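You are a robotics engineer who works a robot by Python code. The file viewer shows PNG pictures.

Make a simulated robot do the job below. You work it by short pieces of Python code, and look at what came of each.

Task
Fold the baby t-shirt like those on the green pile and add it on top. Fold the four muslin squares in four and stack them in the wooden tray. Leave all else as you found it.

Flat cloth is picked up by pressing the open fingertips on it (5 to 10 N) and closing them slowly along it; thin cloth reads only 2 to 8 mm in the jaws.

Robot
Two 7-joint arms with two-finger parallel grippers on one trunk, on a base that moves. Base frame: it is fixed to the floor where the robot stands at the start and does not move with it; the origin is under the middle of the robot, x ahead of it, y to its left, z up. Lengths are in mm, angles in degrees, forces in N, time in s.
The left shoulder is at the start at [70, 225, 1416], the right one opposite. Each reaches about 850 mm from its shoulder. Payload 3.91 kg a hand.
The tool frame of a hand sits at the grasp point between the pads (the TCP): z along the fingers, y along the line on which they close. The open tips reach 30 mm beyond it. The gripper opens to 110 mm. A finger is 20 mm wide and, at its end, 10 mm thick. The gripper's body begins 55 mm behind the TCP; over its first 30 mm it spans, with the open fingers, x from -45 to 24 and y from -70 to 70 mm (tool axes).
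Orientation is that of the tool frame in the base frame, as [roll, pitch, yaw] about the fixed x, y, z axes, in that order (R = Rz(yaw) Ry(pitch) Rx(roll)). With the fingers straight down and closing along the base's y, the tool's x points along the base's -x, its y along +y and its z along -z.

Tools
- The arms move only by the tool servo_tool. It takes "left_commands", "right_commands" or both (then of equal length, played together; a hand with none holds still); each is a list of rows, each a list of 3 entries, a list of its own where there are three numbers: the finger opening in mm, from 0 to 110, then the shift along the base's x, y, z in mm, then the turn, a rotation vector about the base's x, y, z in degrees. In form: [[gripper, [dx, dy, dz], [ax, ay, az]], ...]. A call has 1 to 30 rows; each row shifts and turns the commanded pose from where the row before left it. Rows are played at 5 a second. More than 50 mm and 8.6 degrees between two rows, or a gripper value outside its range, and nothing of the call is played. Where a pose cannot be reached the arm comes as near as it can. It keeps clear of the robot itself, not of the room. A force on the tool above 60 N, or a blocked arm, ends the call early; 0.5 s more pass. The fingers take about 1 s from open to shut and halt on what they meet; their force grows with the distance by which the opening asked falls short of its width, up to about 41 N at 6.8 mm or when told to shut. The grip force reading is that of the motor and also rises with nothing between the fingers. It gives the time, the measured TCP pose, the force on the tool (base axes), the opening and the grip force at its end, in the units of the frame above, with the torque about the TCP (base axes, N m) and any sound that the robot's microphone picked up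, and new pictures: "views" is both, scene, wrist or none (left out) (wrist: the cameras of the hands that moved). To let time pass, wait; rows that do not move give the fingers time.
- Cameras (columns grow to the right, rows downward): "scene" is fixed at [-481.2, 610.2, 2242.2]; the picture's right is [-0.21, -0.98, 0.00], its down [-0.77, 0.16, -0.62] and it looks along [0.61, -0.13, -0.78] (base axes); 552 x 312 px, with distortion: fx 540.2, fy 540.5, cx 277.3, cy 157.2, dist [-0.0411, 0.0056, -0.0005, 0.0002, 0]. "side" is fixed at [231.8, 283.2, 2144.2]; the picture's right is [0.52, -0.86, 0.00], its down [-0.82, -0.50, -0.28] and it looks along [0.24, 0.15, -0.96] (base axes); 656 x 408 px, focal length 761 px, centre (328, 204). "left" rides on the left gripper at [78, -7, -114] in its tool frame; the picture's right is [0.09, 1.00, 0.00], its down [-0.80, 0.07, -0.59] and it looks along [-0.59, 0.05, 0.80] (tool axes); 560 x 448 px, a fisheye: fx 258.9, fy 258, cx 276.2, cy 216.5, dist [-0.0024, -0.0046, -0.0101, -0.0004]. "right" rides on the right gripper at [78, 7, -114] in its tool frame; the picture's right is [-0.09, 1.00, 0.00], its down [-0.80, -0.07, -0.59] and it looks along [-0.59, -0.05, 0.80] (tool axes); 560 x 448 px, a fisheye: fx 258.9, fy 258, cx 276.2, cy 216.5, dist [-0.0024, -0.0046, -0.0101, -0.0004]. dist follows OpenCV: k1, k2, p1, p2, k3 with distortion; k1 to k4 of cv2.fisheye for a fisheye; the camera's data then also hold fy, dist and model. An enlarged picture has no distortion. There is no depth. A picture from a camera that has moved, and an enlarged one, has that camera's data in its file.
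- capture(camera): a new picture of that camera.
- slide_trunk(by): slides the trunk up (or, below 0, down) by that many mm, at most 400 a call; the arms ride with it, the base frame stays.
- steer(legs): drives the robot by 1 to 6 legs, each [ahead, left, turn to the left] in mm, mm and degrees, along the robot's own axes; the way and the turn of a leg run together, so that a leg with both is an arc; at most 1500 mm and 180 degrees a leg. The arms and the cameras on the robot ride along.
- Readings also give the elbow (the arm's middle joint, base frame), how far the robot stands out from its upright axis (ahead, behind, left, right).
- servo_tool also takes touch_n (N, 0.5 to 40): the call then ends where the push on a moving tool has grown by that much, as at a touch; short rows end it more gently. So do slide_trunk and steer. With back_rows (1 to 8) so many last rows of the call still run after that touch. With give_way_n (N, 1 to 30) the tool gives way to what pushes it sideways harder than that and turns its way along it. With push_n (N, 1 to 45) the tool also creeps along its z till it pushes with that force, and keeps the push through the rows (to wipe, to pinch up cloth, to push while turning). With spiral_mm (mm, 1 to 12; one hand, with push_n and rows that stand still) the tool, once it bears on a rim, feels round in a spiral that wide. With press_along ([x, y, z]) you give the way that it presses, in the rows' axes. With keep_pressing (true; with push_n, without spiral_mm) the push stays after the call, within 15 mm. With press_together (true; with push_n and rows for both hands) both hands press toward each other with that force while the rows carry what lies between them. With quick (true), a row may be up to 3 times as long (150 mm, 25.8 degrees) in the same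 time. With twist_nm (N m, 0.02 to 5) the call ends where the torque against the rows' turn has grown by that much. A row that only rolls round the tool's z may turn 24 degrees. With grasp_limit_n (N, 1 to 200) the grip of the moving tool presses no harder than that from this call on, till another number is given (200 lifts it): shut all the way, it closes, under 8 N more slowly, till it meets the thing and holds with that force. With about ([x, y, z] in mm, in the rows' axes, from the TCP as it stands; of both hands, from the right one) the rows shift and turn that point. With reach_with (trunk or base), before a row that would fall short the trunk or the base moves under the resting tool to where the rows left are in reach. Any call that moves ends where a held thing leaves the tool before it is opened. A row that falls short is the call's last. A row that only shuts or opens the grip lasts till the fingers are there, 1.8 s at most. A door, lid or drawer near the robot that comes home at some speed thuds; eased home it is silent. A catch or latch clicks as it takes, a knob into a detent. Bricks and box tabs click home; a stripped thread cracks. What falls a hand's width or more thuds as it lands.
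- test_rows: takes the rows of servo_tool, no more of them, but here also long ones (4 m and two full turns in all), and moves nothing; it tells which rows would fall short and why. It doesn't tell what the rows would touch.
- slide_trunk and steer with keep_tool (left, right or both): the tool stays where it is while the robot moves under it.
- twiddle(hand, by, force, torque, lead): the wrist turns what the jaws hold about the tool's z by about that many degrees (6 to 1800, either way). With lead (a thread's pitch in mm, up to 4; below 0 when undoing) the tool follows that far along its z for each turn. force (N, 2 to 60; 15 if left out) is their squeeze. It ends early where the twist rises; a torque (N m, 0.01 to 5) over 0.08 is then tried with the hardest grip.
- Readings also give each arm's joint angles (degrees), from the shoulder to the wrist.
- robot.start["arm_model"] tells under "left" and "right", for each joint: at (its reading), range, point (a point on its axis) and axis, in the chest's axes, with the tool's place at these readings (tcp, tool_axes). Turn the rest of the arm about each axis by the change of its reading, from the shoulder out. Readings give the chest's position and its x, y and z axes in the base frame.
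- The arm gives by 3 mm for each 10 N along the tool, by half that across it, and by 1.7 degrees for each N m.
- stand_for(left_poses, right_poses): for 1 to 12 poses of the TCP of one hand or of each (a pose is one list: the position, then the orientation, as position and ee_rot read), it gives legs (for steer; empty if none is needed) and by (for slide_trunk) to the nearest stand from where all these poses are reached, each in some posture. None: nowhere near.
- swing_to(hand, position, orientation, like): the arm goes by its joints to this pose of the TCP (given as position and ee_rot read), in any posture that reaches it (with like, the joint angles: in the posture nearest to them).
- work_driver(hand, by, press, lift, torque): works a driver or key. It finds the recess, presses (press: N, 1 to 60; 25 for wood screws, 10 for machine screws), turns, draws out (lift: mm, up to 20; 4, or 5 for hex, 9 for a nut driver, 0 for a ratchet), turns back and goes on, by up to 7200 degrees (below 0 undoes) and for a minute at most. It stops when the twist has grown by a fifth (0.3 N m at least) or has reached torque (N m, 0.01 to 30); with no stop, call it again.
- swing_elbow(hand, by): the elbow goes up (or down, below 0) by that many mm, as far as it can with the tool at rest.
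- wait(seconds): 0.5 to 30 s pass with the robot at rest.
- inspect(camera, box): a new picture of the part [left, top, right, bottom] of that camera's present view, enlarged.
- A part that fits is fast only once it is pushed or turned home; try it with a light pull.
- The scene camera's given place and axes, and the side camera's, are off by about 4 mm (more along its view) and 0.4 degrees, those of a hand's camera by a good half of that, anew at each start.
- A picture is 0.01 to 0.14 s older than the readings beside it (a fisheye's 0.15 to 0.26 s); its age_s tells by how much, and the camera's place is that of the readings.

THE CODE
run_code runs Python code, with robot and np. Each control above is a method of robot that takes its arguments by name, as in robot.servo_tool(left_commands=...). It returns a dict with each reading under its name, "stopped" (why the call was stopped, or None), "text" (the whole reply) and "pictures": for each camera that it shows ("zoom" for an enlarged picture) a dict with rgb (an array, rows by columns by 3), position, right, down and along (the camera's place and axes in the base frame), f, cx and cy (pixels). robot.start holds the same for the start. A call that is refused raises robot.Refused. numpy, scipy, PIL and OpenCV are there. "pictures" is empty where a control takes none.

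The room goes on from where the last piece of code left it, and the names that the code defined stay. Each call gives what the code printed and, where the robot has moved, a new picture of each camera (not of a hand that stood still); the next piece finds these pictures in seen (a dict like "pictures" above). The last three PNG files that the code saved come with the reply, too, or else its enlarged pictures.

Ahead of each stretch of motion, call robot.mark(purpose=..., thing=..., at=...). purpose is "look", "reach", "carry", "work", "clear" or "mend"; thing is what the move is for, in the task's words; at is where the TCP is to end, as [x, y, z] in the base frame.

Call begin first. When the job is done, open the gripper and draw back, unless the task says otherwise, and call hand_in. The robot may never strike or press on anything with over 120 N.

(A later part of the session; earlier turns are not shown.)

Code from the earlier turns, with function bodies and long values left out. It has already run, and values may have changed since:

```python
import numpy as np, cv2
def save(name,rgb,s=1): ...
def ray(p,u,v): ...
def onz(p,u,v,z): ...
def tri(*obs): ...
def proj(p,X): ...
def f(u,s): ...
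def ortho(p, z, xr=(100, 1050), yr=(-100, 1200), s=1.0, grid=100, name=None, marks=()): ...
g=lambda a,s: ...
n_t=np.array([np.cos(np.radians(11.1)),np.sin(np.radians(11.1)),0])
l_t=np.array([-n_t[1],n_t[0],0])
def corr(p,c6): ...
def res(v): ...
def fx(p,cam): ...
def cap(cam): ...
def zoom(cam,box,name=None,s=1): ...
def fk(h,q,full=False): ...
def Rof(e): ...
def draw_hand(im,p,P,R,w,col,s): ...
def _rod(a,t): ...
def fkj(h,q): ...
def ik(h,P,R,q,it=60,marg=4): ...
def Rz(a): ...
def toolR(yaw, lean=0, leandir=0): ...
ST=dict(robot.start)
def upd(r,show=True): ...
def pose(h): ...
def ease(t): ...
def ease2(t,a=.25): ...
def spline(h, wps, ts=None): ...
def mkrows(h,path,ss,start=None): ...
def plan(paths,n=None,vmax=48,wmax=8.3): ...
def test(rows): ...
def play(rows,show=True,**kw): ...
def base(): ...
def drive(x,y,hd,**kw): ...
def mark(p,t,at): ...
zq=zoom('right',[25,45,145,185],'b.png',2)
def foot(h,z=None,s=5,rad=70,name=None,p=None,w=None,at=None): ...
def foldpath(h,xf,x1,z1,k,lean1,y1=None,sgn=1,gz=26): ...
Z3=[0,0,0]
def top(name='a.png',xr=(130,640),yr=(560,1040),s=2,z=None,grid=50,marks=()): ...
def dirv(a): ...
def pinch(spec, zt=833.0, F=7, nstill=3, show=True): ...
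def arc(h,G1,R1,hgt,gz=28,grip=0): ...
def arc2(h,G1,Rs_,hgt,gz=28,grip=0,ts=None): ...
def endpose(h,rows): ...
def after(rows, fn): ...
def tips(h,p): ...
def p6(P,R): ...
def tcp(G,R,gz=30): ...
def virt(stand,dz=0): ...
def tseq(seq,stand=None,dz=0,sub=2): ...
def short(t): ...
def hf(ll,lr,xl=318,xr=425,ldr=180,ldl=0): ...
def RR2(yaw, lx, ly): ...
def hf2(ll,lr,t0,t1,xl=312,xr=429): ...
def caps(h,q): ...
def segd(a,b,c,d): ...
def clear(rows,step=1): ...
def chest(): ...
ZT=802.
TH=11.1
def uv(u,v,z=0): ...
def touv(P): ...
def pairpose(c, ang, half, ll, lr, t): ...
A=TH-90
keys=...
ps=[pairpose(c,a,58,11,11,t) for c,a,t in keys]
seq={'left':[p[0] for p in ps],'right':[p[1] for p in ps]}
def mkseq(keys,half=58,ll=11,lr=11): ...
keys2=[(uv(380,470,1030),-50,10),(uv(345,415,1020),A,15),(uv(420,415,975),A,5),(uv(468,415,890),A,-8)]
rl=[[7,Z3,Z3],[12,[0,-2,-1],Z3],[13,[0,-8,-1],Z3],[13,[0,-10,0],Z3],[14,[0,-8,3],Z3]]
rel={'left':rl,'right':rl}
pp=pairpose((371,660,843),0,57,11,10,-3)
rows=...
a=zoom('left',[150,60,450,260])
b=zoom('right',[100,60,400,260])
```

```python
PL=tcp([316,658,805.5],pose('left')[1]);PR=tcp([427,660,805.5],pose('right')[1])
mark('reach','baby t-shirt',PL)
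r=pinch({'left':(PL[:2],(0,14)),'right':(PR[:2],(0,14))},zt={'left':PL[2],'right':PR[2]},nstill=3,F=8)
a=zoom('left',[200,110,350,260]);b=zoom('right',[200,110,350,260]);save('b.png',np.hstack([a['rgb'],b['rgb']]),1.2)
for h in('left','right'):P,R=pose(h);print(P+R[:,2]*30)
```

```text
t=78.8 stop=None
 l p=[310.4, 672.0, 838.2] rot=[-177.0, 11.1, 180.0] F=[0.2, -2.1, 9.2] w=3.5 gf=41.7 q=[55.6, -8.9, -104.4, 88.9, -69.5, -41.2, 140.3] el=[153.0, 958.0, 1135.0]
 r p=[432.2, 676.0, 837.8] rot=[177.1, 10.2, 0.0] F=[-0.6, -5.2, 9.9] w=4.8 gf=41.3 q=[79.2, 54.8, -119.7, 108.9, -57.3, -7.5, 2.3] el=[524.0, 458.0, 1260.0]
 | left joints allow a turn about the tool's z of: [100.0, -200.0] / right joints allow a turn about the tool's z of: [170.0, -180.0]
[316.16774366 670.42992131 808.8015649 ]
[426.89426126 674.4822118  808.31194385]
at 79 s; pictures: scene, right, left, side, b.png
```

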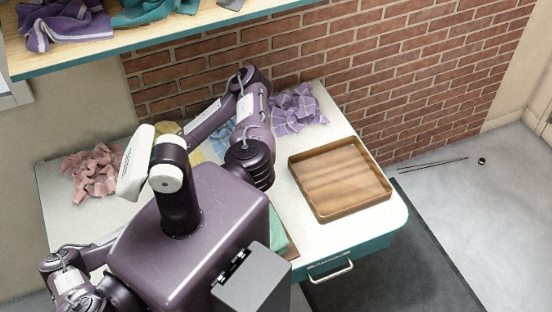

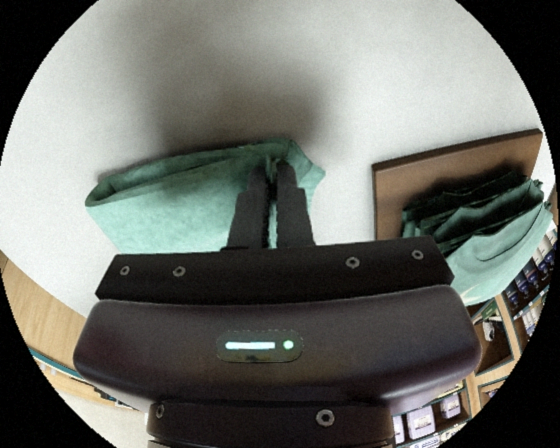

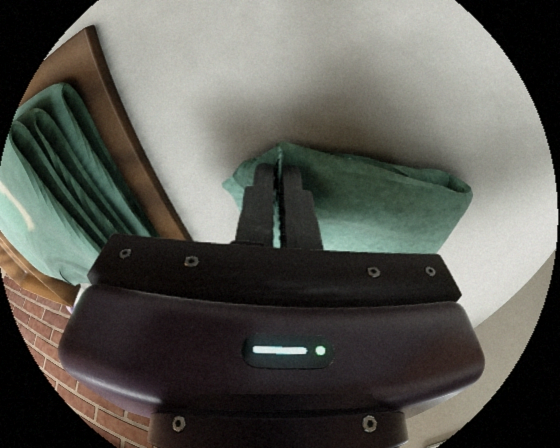

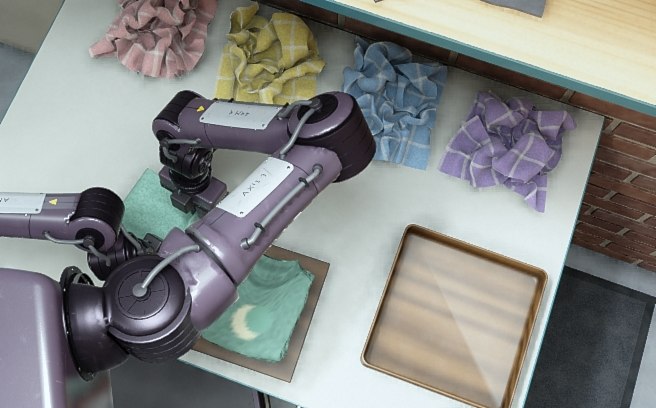

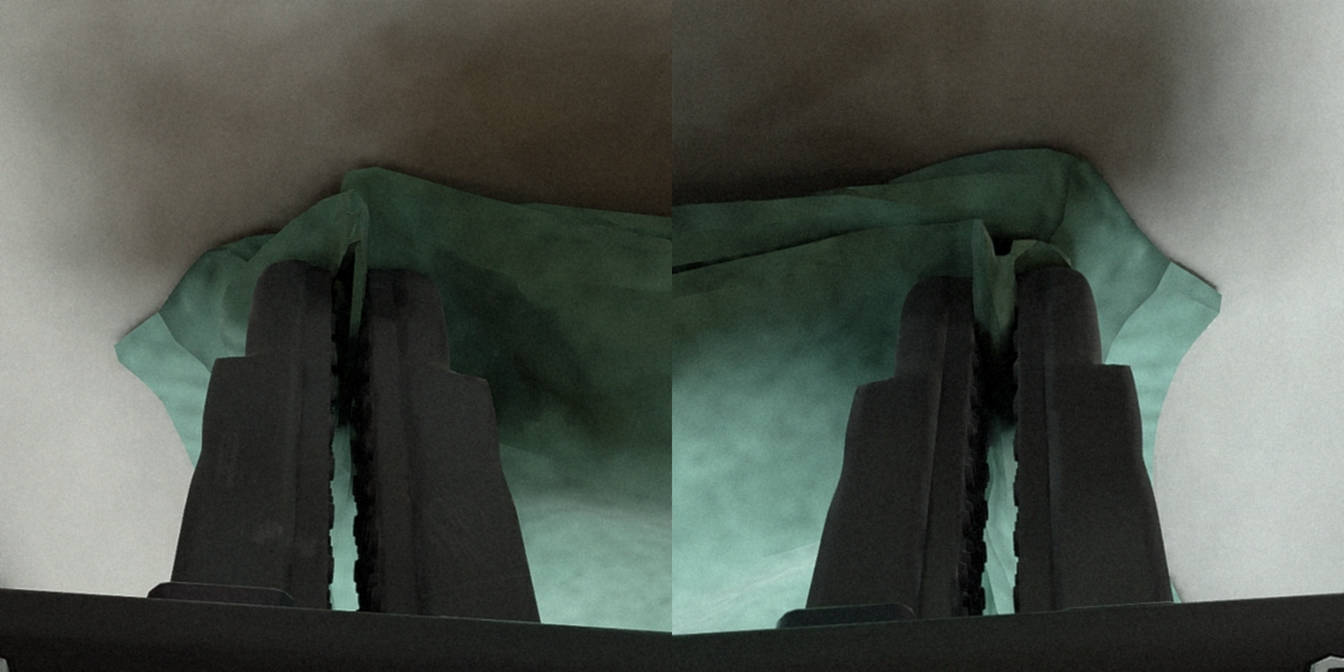

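```python
for ll,lr in((11,11),(7,7),(5,5),(3,3)):
    k=[((371,660,822),0,4),((371,657,815),0,9),((371,657,805),0,9),((371,673,806),0,9),((371,715,890),0,0)]
    print(ll,lr,short(tseq(mkseq(k,half=56,ll=ll,lr=lr))))
    for stand in[(0,560,30),(-30,520,22)]: print('   ',stand,short(tseq(mkseq(k,half=56,ll=ll,lr=lr),stand)))
```

```text
11 11 every row is in reach
    (0, 560, 30) every row is in reach
    (-30, 520, 22) every row is in reach
7 7 every row is in reach
    (0, 560, 30) every row is in reach
    (-30, 520, 22) every row is in reach
5 5 left hand: row 10 (row 10: the arm would meet the robot's body; short by 6.0 mm and 1.0 degrees
    (0, 560, 30) every row is in reach
    (-30, 520, 22) every row is in reach
3 3 left hand: row 3, 4, 10 (row 3: the arm would meet the robot's body; short by 5.0 mm and 2.0 degrees
    (0, 560, 30) every row is in reach
    (-30, 520, 22) every row is in reach
at 79 s; pictures: scene, side
```

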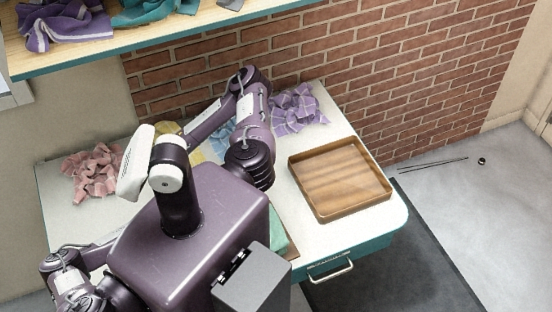

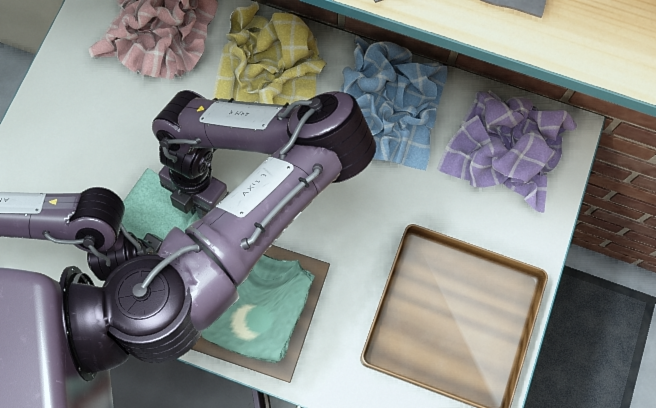

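```python
mark('mend','baby t-shirt',[313,652,845])
RLn=RR2(0,6,8.5);RRf=RR2(180,-3,8.5)
def gp(h): P,R=pose(h);return P+R[:,2]*30
GL=np.array([316,656,816.]);GRt=np.array([427,658,816.])
rl=[[10,[0,-1,4],Z3],[20,[0,-5,1],Z3],[30,[0,-5,1],Z3]]
rows=after({'left':rl,'right':rl},lambda:plan({'left':spline('left',[(tcp(GL,RLn),RLn,40)]),'right':spline('right',[(tcp(GRt,RRf),RRf,40)])},n=3))
if test(rows): play(rows)
a=zoom('left',[190,100,360,260]);b=zoom('right',[190,100,360,260]);save('b.png',np.hstack([a['rgb'],b['rgb']]),1.2)
save('a.png',np.hstack([foot('left',z=ZT+2),foot('right',z=ZT+2)]))
```

```text
6 rows: left hand would fall short: row 5, 6 (row 5: the arm would meet the robot's body; short by 3.0 mm and 4.0 degrees; another posture of the arm reaches the last pose; with reach_with the robot looks for a place from which the rows are in reach)
at 79 s; pictures: scene, side, b.png, a.png
```

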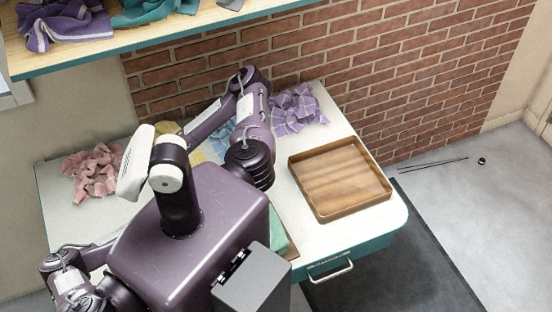

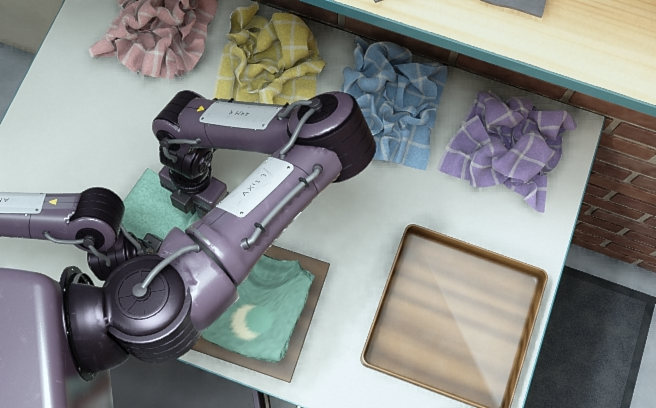

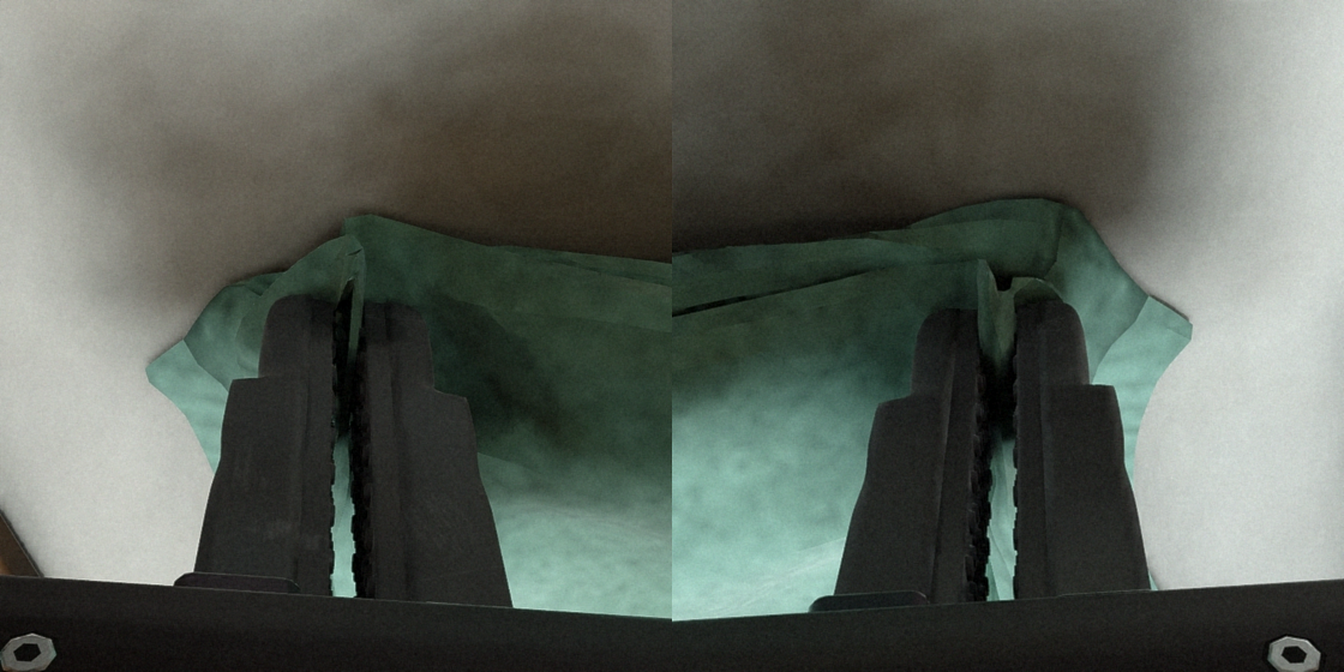

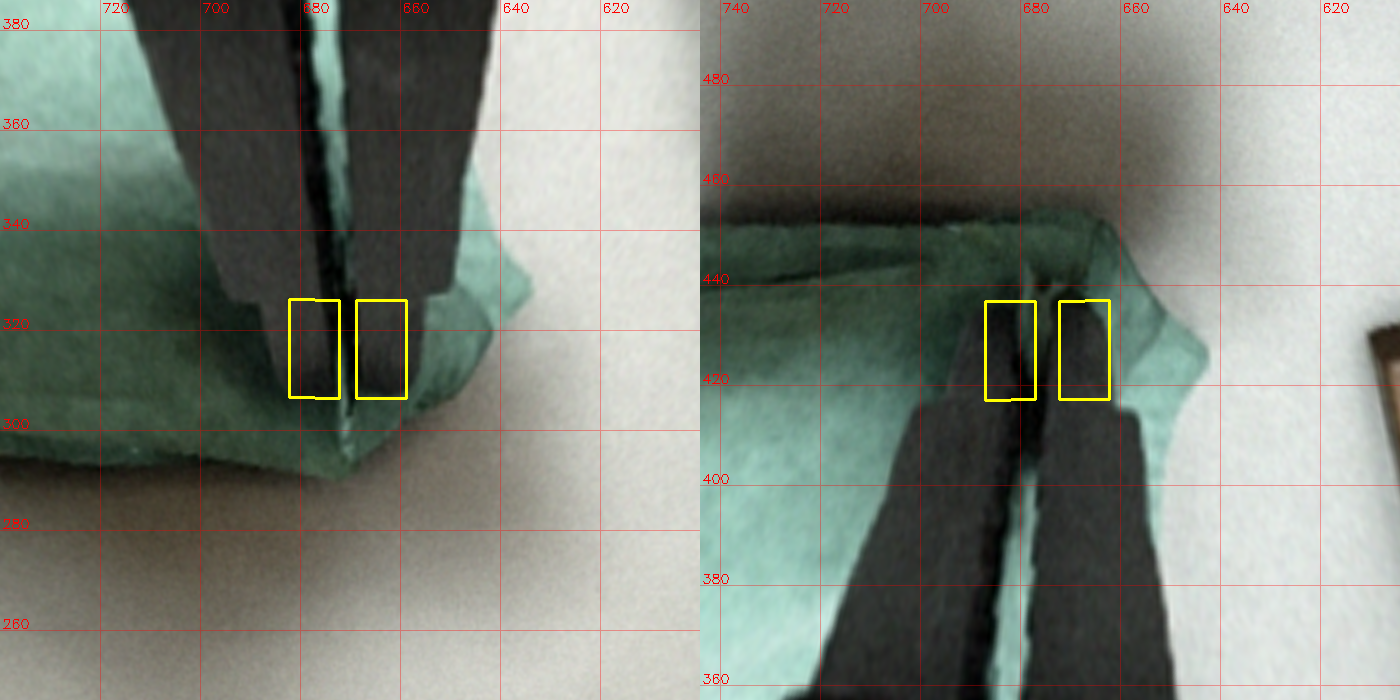

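```python
def fullseq(tm):
    keys=[((371,660,822),0,0,8,8),((371,657,805),0,8.5,5,4),((371,675,806),0,8.5,5,4),((368,680,900),-5,5,10,10),((350,640,1010),-25,tm,12,12),(uv(365,480,1030),-58,tm,12,12),(uv(345,415,1020),A,tm,12,12),(uv(420,415,975),A,0,12,12),(uv(468,415,890),A,-8,12,12)]
    ps=[pairpose(c,a,56,ll,lr,t) for c,a,t,ll,lr in keys];return {'left':[p[0] for p in ps],'right':[p[1] for p in ps]}
for stand in[(-60,500,14),(-70,480,17),(-60,470,20),(-75,510,11),(-50,490,17)]:
    for tm in(0,8): print(stand,tm,short(tseq(fullseq(tm),stand,0,sub=3)))
```

```text
(-60, 500, 14) 0 every row is in reach
(-60, 500, 14) 8 right hand: row 20, 21 (row 20: joint 4 at its end; short by 6.0 mm and 1.0 degrees
(-70, 480, 17) 0 every row is in reach
(-70, 480, 17) 8 right hand: row 21 (row 21: joint 4, 5 at its end; short by 23.0 mm and 6.0 degrees
(-60, 470, 20) 0 right hand: row 21 (row 21: joint 4, 5 at its end; short by 9.0 mm and 2.0 degrees
(-60, 470, 20) 8 right hand: row 20, 21 (row 20: joint 4, 5 at its end; short by 15.0 mm and 4.0 degrees
(-75, 510, 11) 0 every row is in reach
(-75, 510, 11) 8 every row is in reach
(-50, 490, 17) 0 right hand: row 21 (row 21: joint 4, 5 at its end; short by 17.0 mm and 4.0 degrees
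(-50, 490, 17) 8 right hand: row 20, 21, 22 (row 20: joint 4, 5 at its end; short by 24.0 mm and 6.0 degrees
at 79 s; pictures: scene, side
```

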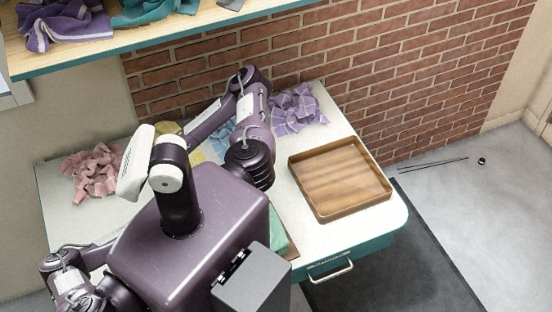

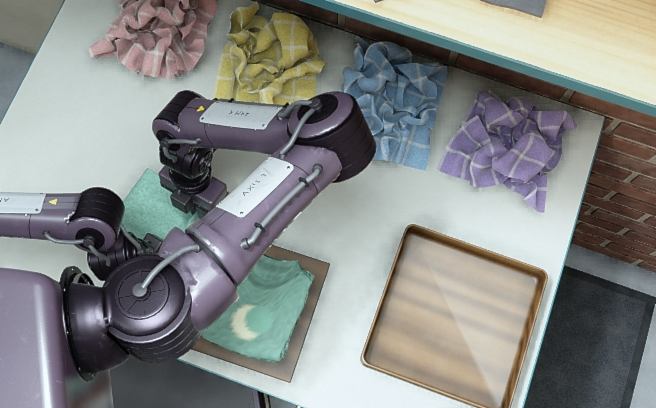

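```python
print('mat',[touv(onz(zq,*g(a,2),5)) for a in[(680,378),(182,467)]])
mark('mend','baby t-shirt',[309,660,868])
rl=[[10,[0,-1,4],Z3],[20,[0,-5,1],Z3],[30,[0,-5,2],Z3],[36,[0,0,10],Z3],[40,[0,0,12],Z3]]
rows={'left':rl,'right':rl}
if test(rows):
    play(rows,show=False)
    drive(-72,510,11.5,keep_tool='both')
save('a.png',np.hstack([foot('left',z=ZT+2),foot('right',z=ZT+2)]))
```

```text
mat [array([-73.4, 176. ,   5. ]), array([ -71.9, -515.5,    5. ])]
5 rows: every row is in reach
t=84.6 stop=None
 l p=[310.0, 665.7, 864.5] rot=[-177.1, 10.9, -179.7] F=[0.3, -0.5, 1.5] w=39.7 gf=0.1 q=[62.1, 27.7, -93.6, 103.7, -69.0, -35.5, 142.8] el=[150.0, 944.0, 1175.0]
 r p=[432.0, 669.3, 863.6] rot=[176.8, 10.3, -0.1] F=[-0.5, -1.4, 0.1] w=39.7 gf=0.0 q=[80.5, -5.8, -117.3, 47.7, -69.9, 18.7, -17.6] el=[341.0, 454.0, 1247.0]
 | cut short: leg 1
[-53.2 521.6  15.9]
at 85 s; pictures: scene, right, left, side, a.png
```

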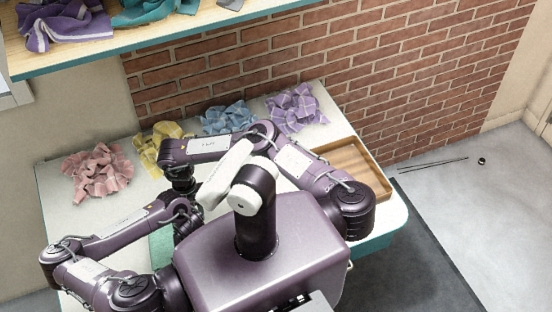

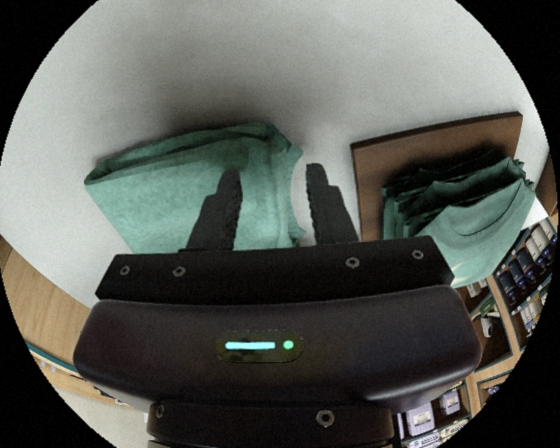

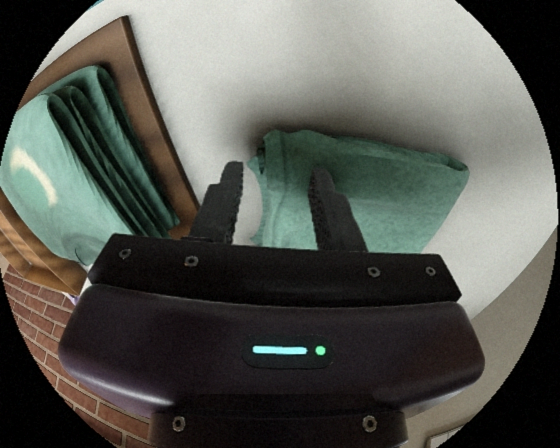

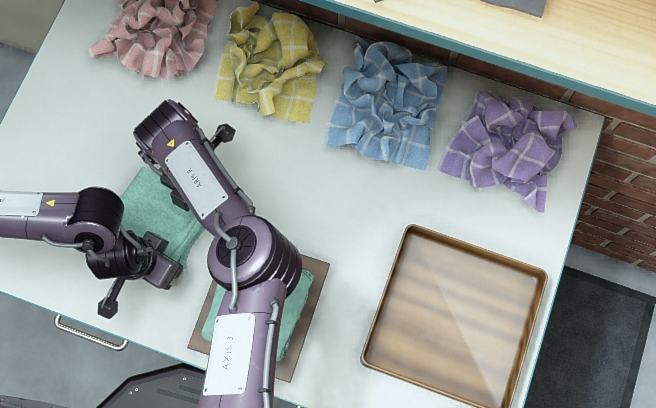

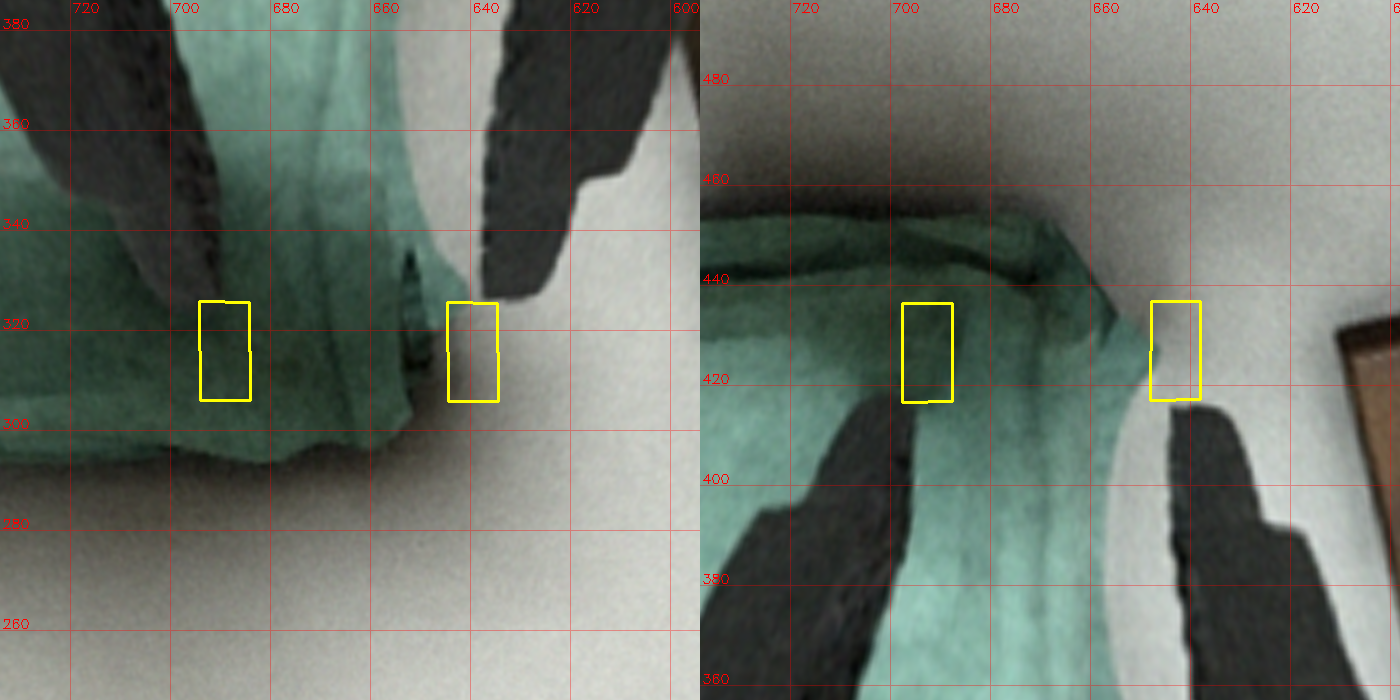

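```python
for tm in(0,-5): print(tm,short(tseq(fullseq(tm),None,0,sub=3)))
RLn=RR2(0,4,8.5);RRf=RR2(180,-3,8.5)
GL=np.array([315,659.,808.]);GRt=np.array([428,665,808.])
mark('reach','baby t-shirt',tcp(GL,RLn))
rows=plan({'left':spline('left',[(tcp(GL+[0,0,18],RLn),RLn,40),(tcp(GL,RLn),RLn,40)],ts=[.6,1]),'right':spline('right',[(tcp(GRt+[0,0,18],RRf),RRf,40),(tcp(GRt,RRf),RRf,40)],ts=[.6,1])},n=6)
clear(rows)
if test(rows):
    play(rows,show=False)
    play({'left':[[40,Z3,Z3]]*5,'right':[[40,Z3,Z3]]*5},push_n=8)
    def lowest(h):
        P,R=pose(h);w=ST[h+'_grip_width'];return [round(min((P+R@[x,sy*y,30])[2] for x in(-10,10) for y in(w/2,w/2+10)),1) for sy in(-1,1)]
    print(lowest('left'),lowest('right'))
    a=zoom('left',[190,100,360,260]);b=zoom('right',[190,100,360,260]);save('b.png',np.hstack([a['rgb'],b['rgb']]),1.2)
```

```text
0 right hand: row 21 (row 21: joint 4, 5 at its end; short by 25.0 mm and 6.0 degrees
-5 every row is in reach
least clearance (-20, 4, 'j5', 'j5') ik err 0.001
6 rows: every row is in reach
t=88.2 stop=None
 l p=[313.3, 653.6, 834.6] rot=[171.4, 4.1, 179.7] F=[0.8, 1.1, 6.9] w=39.7 gf=0.1 q=[70.0, 10.2, -107.0, 88.6, -75.1, -27.0, 154.3] el=[209.0, 870.0, 1198.0]
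 r p=[428.9, 659.1, 834.5] rot=[-171.3, 2.9, 0.3] F=[-0.6, -0.8, 8.5] w=39.7 gf=0.1 q=[77.5, 9.4, -113.4, 67.9, -54.1, 2.5, -13.6] el=[362.0, 378.0, 1233.0]
 | left joints allow a turn about the tool's z of: [170.0, -20.0] / right joints allow a turn about the tool's z of: [260.0, -70.0]
[np.float64(799.8), np.float64(807.3)] [np.float64(807.4), np.float64(799.9)]
at 88 s; pictures: scene, right, left, side, b.png
```

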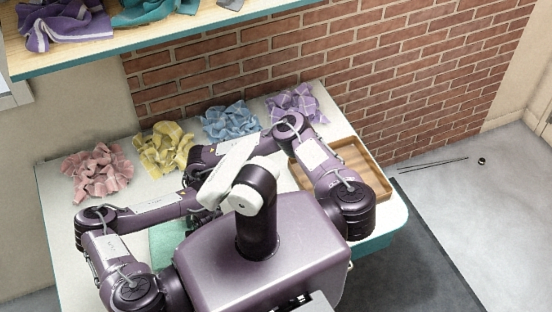

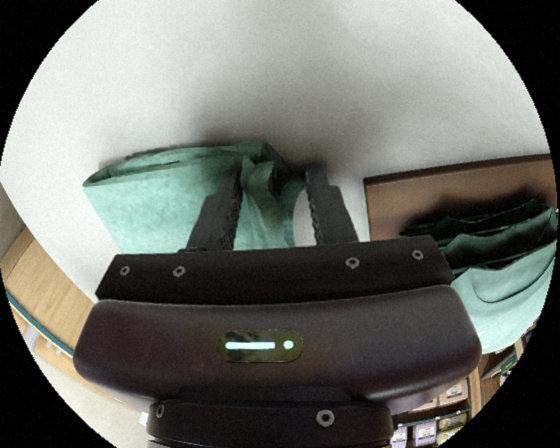

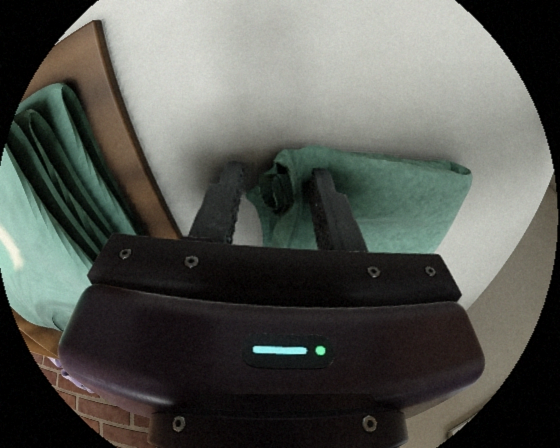

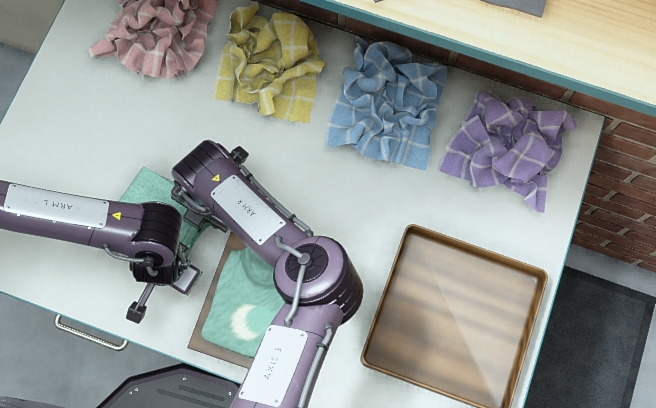

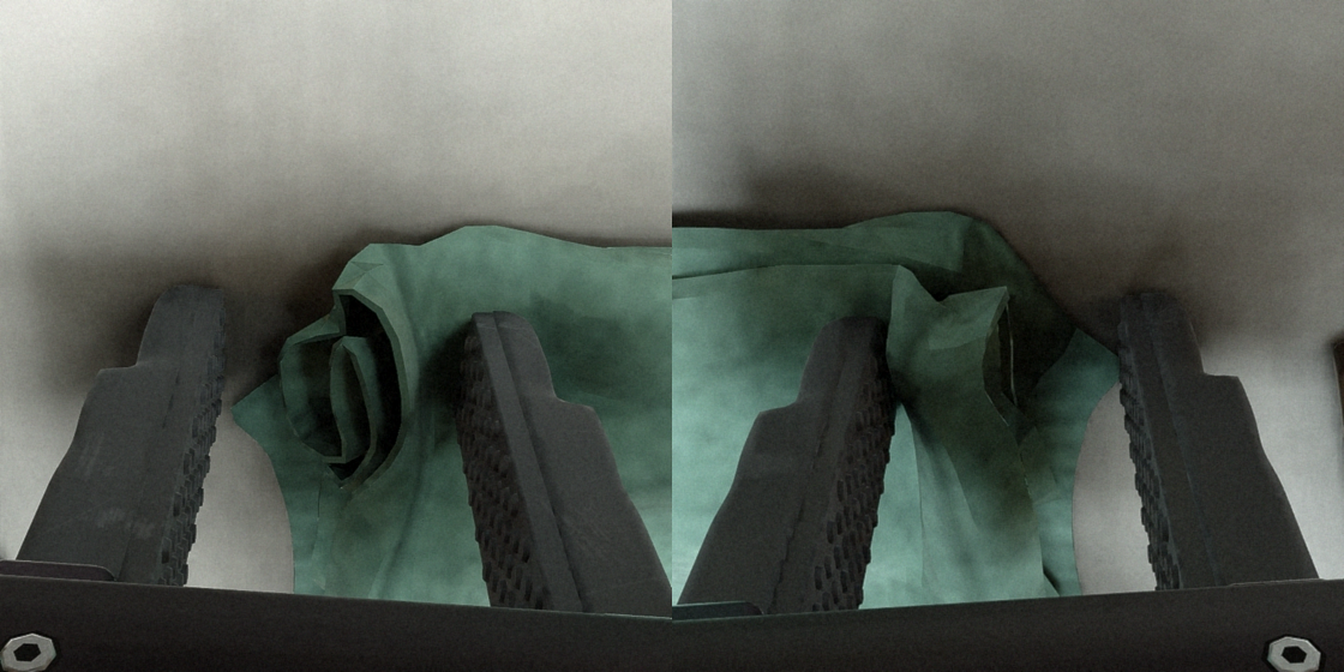

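```python
mark('reach','baby t-shirt',[313,669,832])
gs=[36,32,28,24,20,16,12,8,4,0]
rl=[[q,[0,1.7*(i>0),-.3],Z3] for i,q in enumerate(gs)]+[[0,Z3,Z3]]*2
play({'left':rl,'right':rl})
print(lowest('left'),lowest('right'))
a=zoom('left',[190,100,360,260]);b=zoom('right',[190,100,360,260]);save('b.png',np.hstack([a['rgb'],b['rgb']]),1.2)
```

```text
t=91.3 stop=None
 l p=[314.1, 665.3, 835.2] rot=[171.4, 4.2, 179.8] F=[-0.6, -2.2, 15.0] w=4.2 gf=41.1 q=[70.2, 12.4, -107.0, 89.4, -74.4, -27.0, 152.8] el=[205.0, 881.0, 1199.0]
 r p=[429.4, 672.6, 834.9] rot=[-171.1, 2.7, 0.2] F=[-0.5, -6.3, 13.9] w=5.8 gf=25.3 q=[77.0, 6.6, -113.2, 64.4, -54.4, 3.3, -13.8] el=[359.0, 392.0, 1230.0]
 | left joints allow a turn about the tool's z of: [170.0, -20.0] / right joints allow a turn about the tool's z of: [260.0, -60.0]
[np.float64(803.1), np.float64(805.2)] [np.float64(805.3), np.float64(802.8)]
at 91 s; pictures: scene, right, left, side, b.png
```

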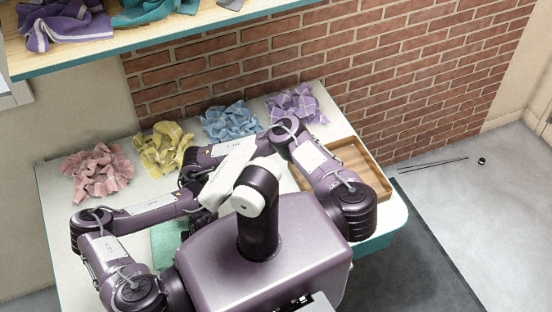

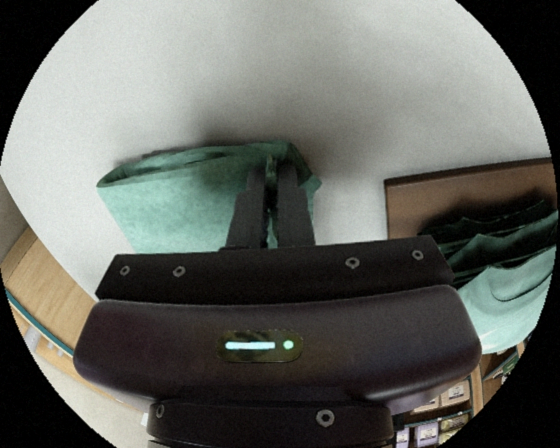

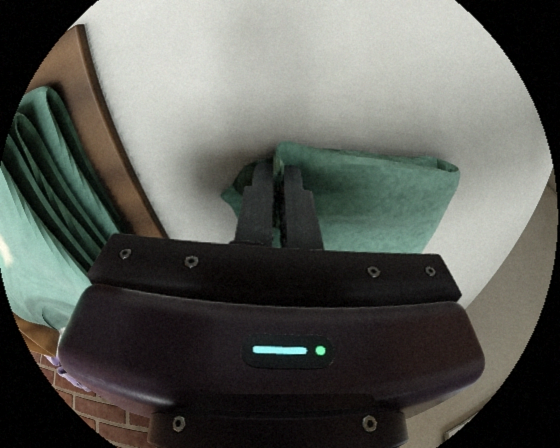

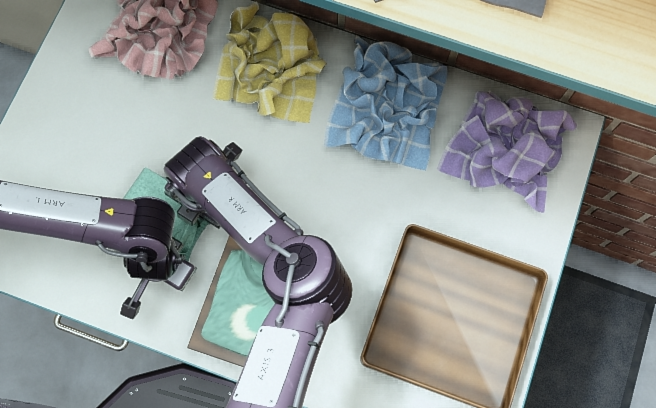

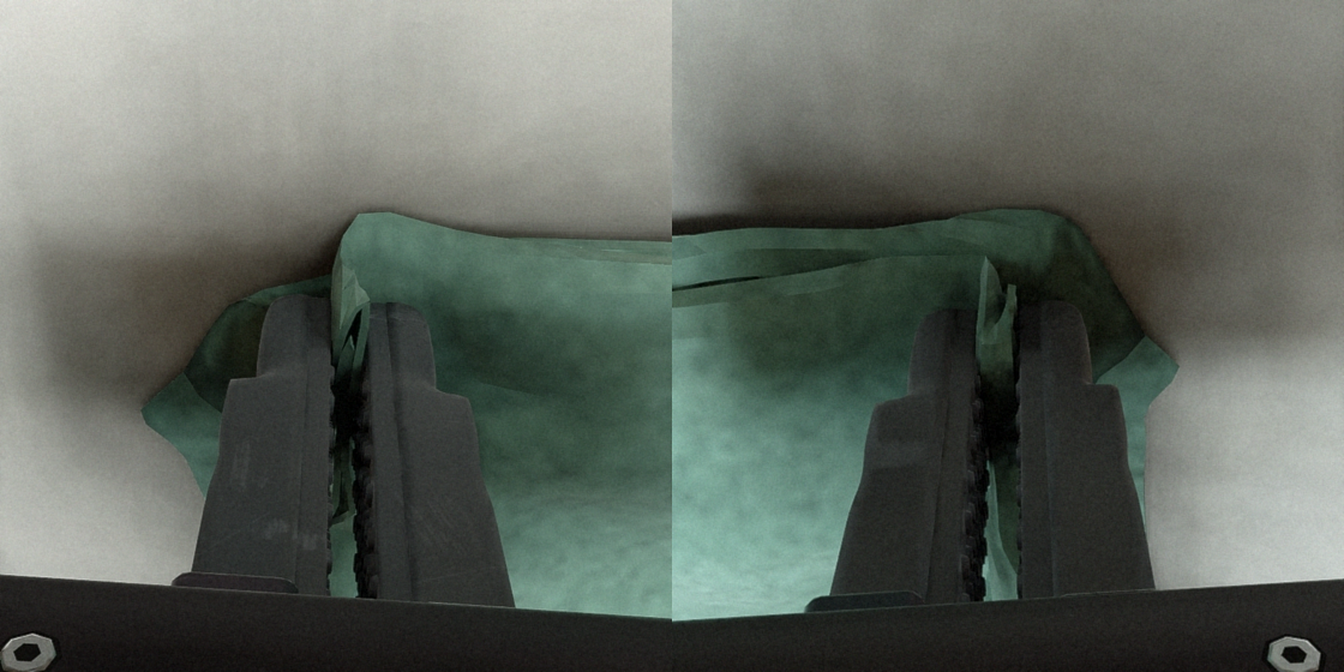

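```python
mark('carry','baby t-shirt',[312,678,880])
RLn=RR2(0,9,4);RRf=RR2(180,-9,4)
rows=plan({'left':spline('left',[(tcp([316,680,850],RLn),RLn,0)]),'right':spline('right',[(tcp([428,686,850],RRf),RRf,0)])},n=6)
if test(rows): play(rows)
a=zoom('left',[170,80,400,260]);b=zoom('right',[150,80,380,260]);save('b.png',np.hstack([a['rgb'],b['rgb']]),1.2)
```

```text
6 rows: every row is in reach
t=93.6 stop=None
 l p=[310.6, 682.1, 874.7] rot=[176.1, 8.8, 179.7] F=[1.4, -0.2, 0.9] w=3.8 gf=41.4 q=[73.3, 22.3, -104.1, 102.8, -72.8, -29.4, 153.4] el=[185.0, 927.0, 1219.0]
 r p=[432.1, 685.6, 873.5] rot=[-176.3, 9.2, 0.3] F=[-0.1, -0.6, 0.2] w=4.8 gf=40.5 q=[80.8, -0.2, -112.2, 55.3, -65.3, 14.3, -15.5] el=[353.0, 428.0, 1250.0]
 | left joints allow a turn about the tool's z of: [350.0, -20.0] / right joints allow a turn about the tool's z of: [200.0, -180.0]
at 94 s; pictures: scene, right, left, side, b.png
```

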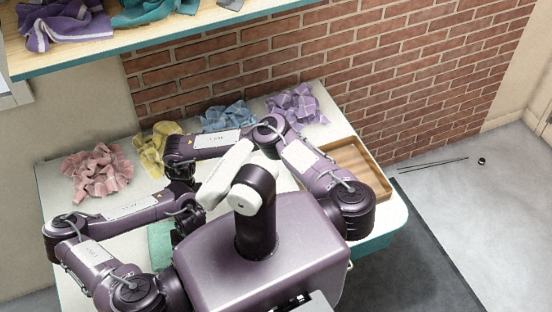

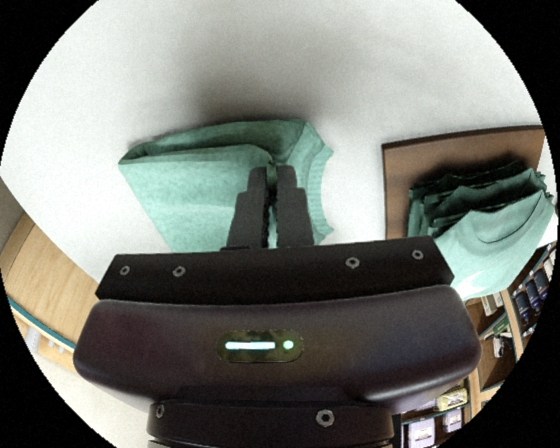

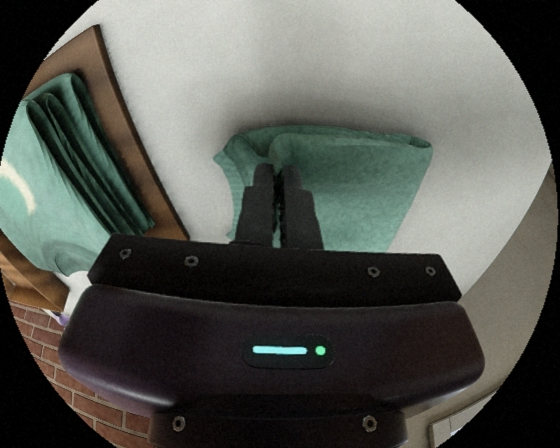

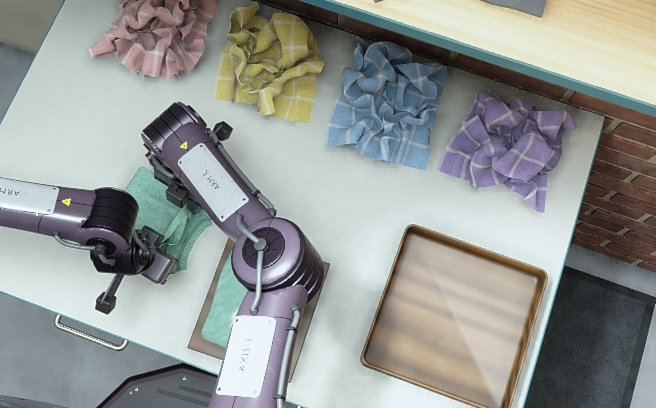

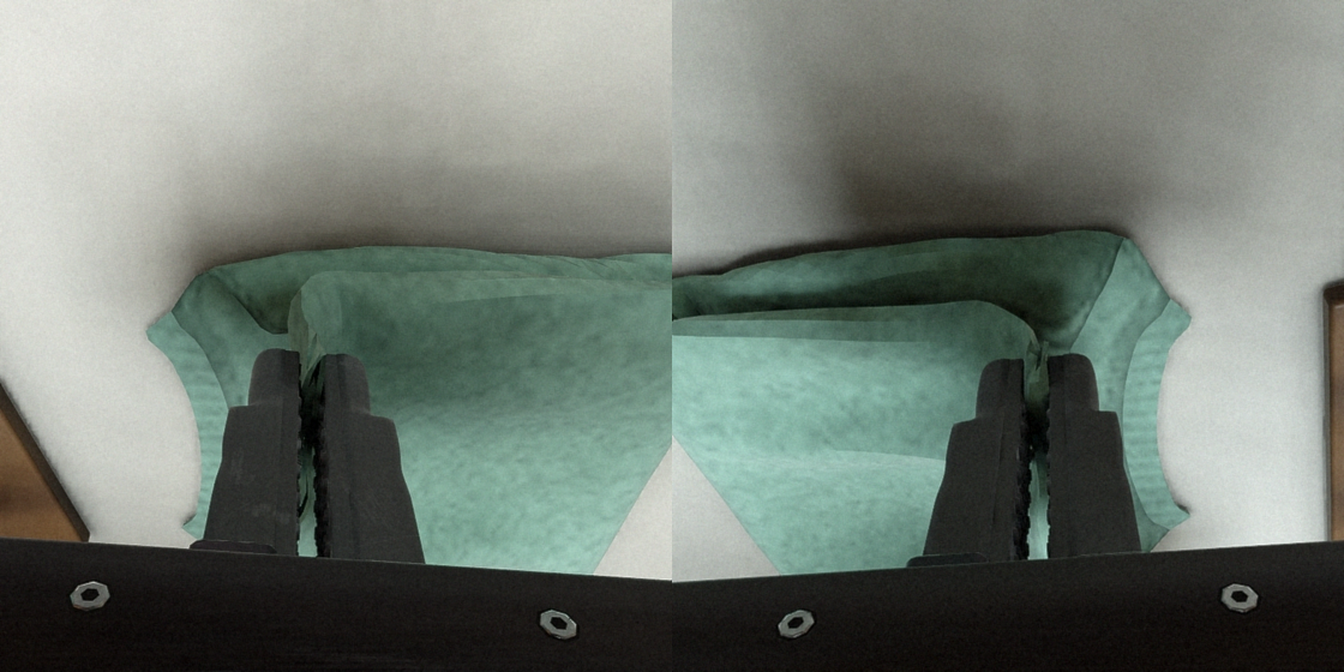

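```python
save('a.png',np.hstack([foot('left',z=ZT),foot('right',z=ZT)]))
def stackpose(h,I,w,t,lean,yaw):
    # I: inner corner of the inner (+y) finger
    R=RR2(yaw,lean,t);yy=R[:,1]*np.sign(R[1,1]);G=np.array(I,float)-yy*w/2
    return tcp(G,R),R
ws=[36,30,24,18,12,6]
def tl(w,cap_=24): return min(cap_,np.degrees(np.arcsin(8.5/(w+10))))
for ll,lr in((4,3),(6,6),(8,8)):
    seq={'left':[stackpose('left',(316,694,808),w,tl(w),ll,0) for w in ws],'right':[stackpose('right',(428,699,808),w,tl(w),-lr,180) for w in ws]}
    print(ll,lr,short(tseq(seq)))
```

```text
4 3 every row is in reach
6 6 every row is in reach
8 8 every row is in reach
at 94 s; pictures: scene, side, a.png
```

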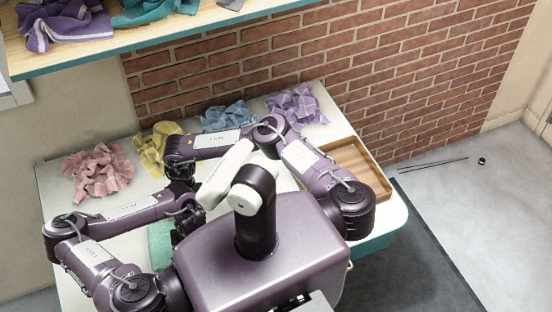

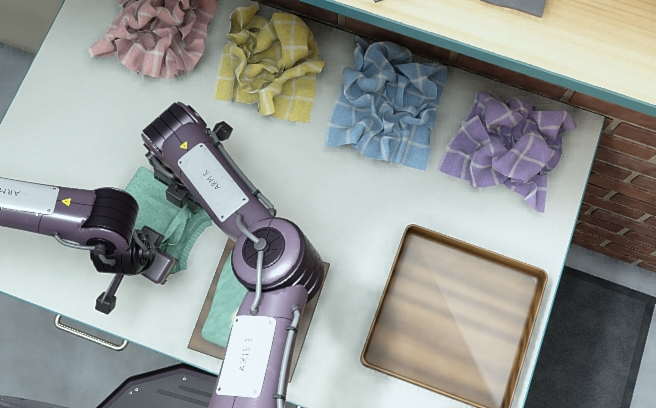

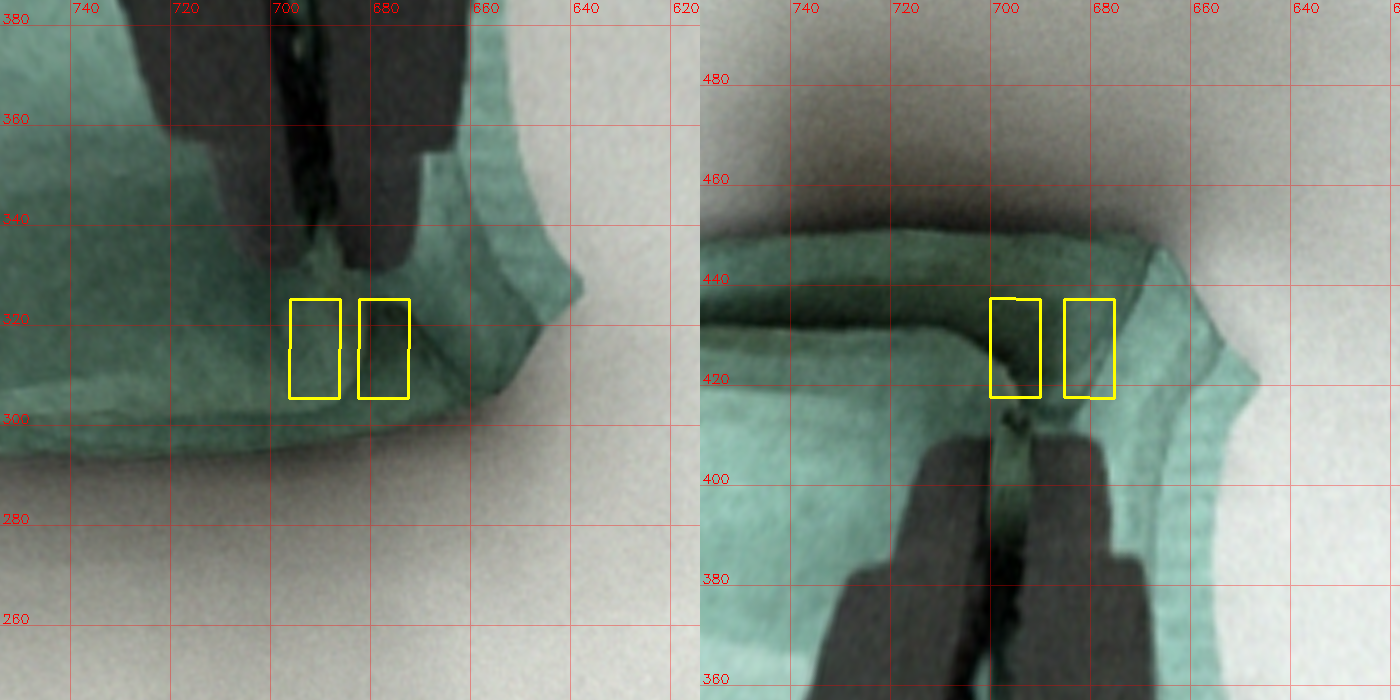

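```python
mark('mend','baby t-shirt',[315,673,834])
IL=np.array([317,695,810.]);IR=np.array([426,701,810.])
w0=32
pl0=stackpose('left',IL,w0,tl(w0),4,0);pr0=stackpose('right',IR,w0,tl(w0),-3,180)
RLn=RR2(0,6,3);RRf=RR2(180,-6,3)
rows=plan({'left':spline('left',[(tcp([316,680,820],RLn),RLn,0)]),'right':spline('right',[(tcp([427,686,820],RRf),RRf,0)])},n=3)
rl=[[12,Z3,Z3],[24,Z3,Z3],[32,[0,0,2],Z3]]
rows=after(rows,lambda:{'left':rl,'right':rl})
rows=after(rows,lambda:plan({'left':spline('left',[(pl0[0]+[0,0,10],pl0[1],w0),(pl0[0]+[0,0,1],None,w0)],ts=[.55,1]),'right':spline('right',[(pr0[0]+[0,0,10],pr0[1],w0),(pr0[0]+[0,0,1],None,w0)],ts=[.55,1])},n=5))
if test(rows):
    play(rows,show=False)
    play({'left':[[w0,Z3,Z3]]*4,'right':[[w0,Z3,Z3]]*4},push_n=9)
    print(lowest('left'),lowest('right'))
    a=zoom('left',[190,100,360,260]);b=zoom('right',[190,100,360,260]);save('b.png',np.hstack([a['rgb'],b['rgb']]),1.2)
```

```text
11 rows: every row is in reach
t=98.9 stop=None
 l p=[315.0, 672.8, 836.2] rot=[168.2, 4.0, 179.5] F=[0.8, 0.9, 8.4] w=32.0 gf=0.0 q=[73.4, 9.5, -111.2, 88.9, -75.2, -24.8, 156.3] el=[216.0, 869.0, 1212.0]
 r p=[427.3, 680.2, 836.3] rot=[-168.5, 3.0, 0.5] F=[-0.3, -2.8, 10.7] w=32.0 gf=0.0 q=[76.5, 8.3, -111.7, 66.3, -52.6, 2.5, -14.4] el=[360.0, 384.0, 1227.0]
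 | left joints allow a turn about the tool's z of: [160.0, -20.0] / right joints allow a turn about the tool's z of: [170.0, -70.0]
[np.float64(800.9), np.float64(809.5)] [np.float64(809.6), np.float64(801.2)]
at 99 s; pictures: scene, right, left, side, b.png
```

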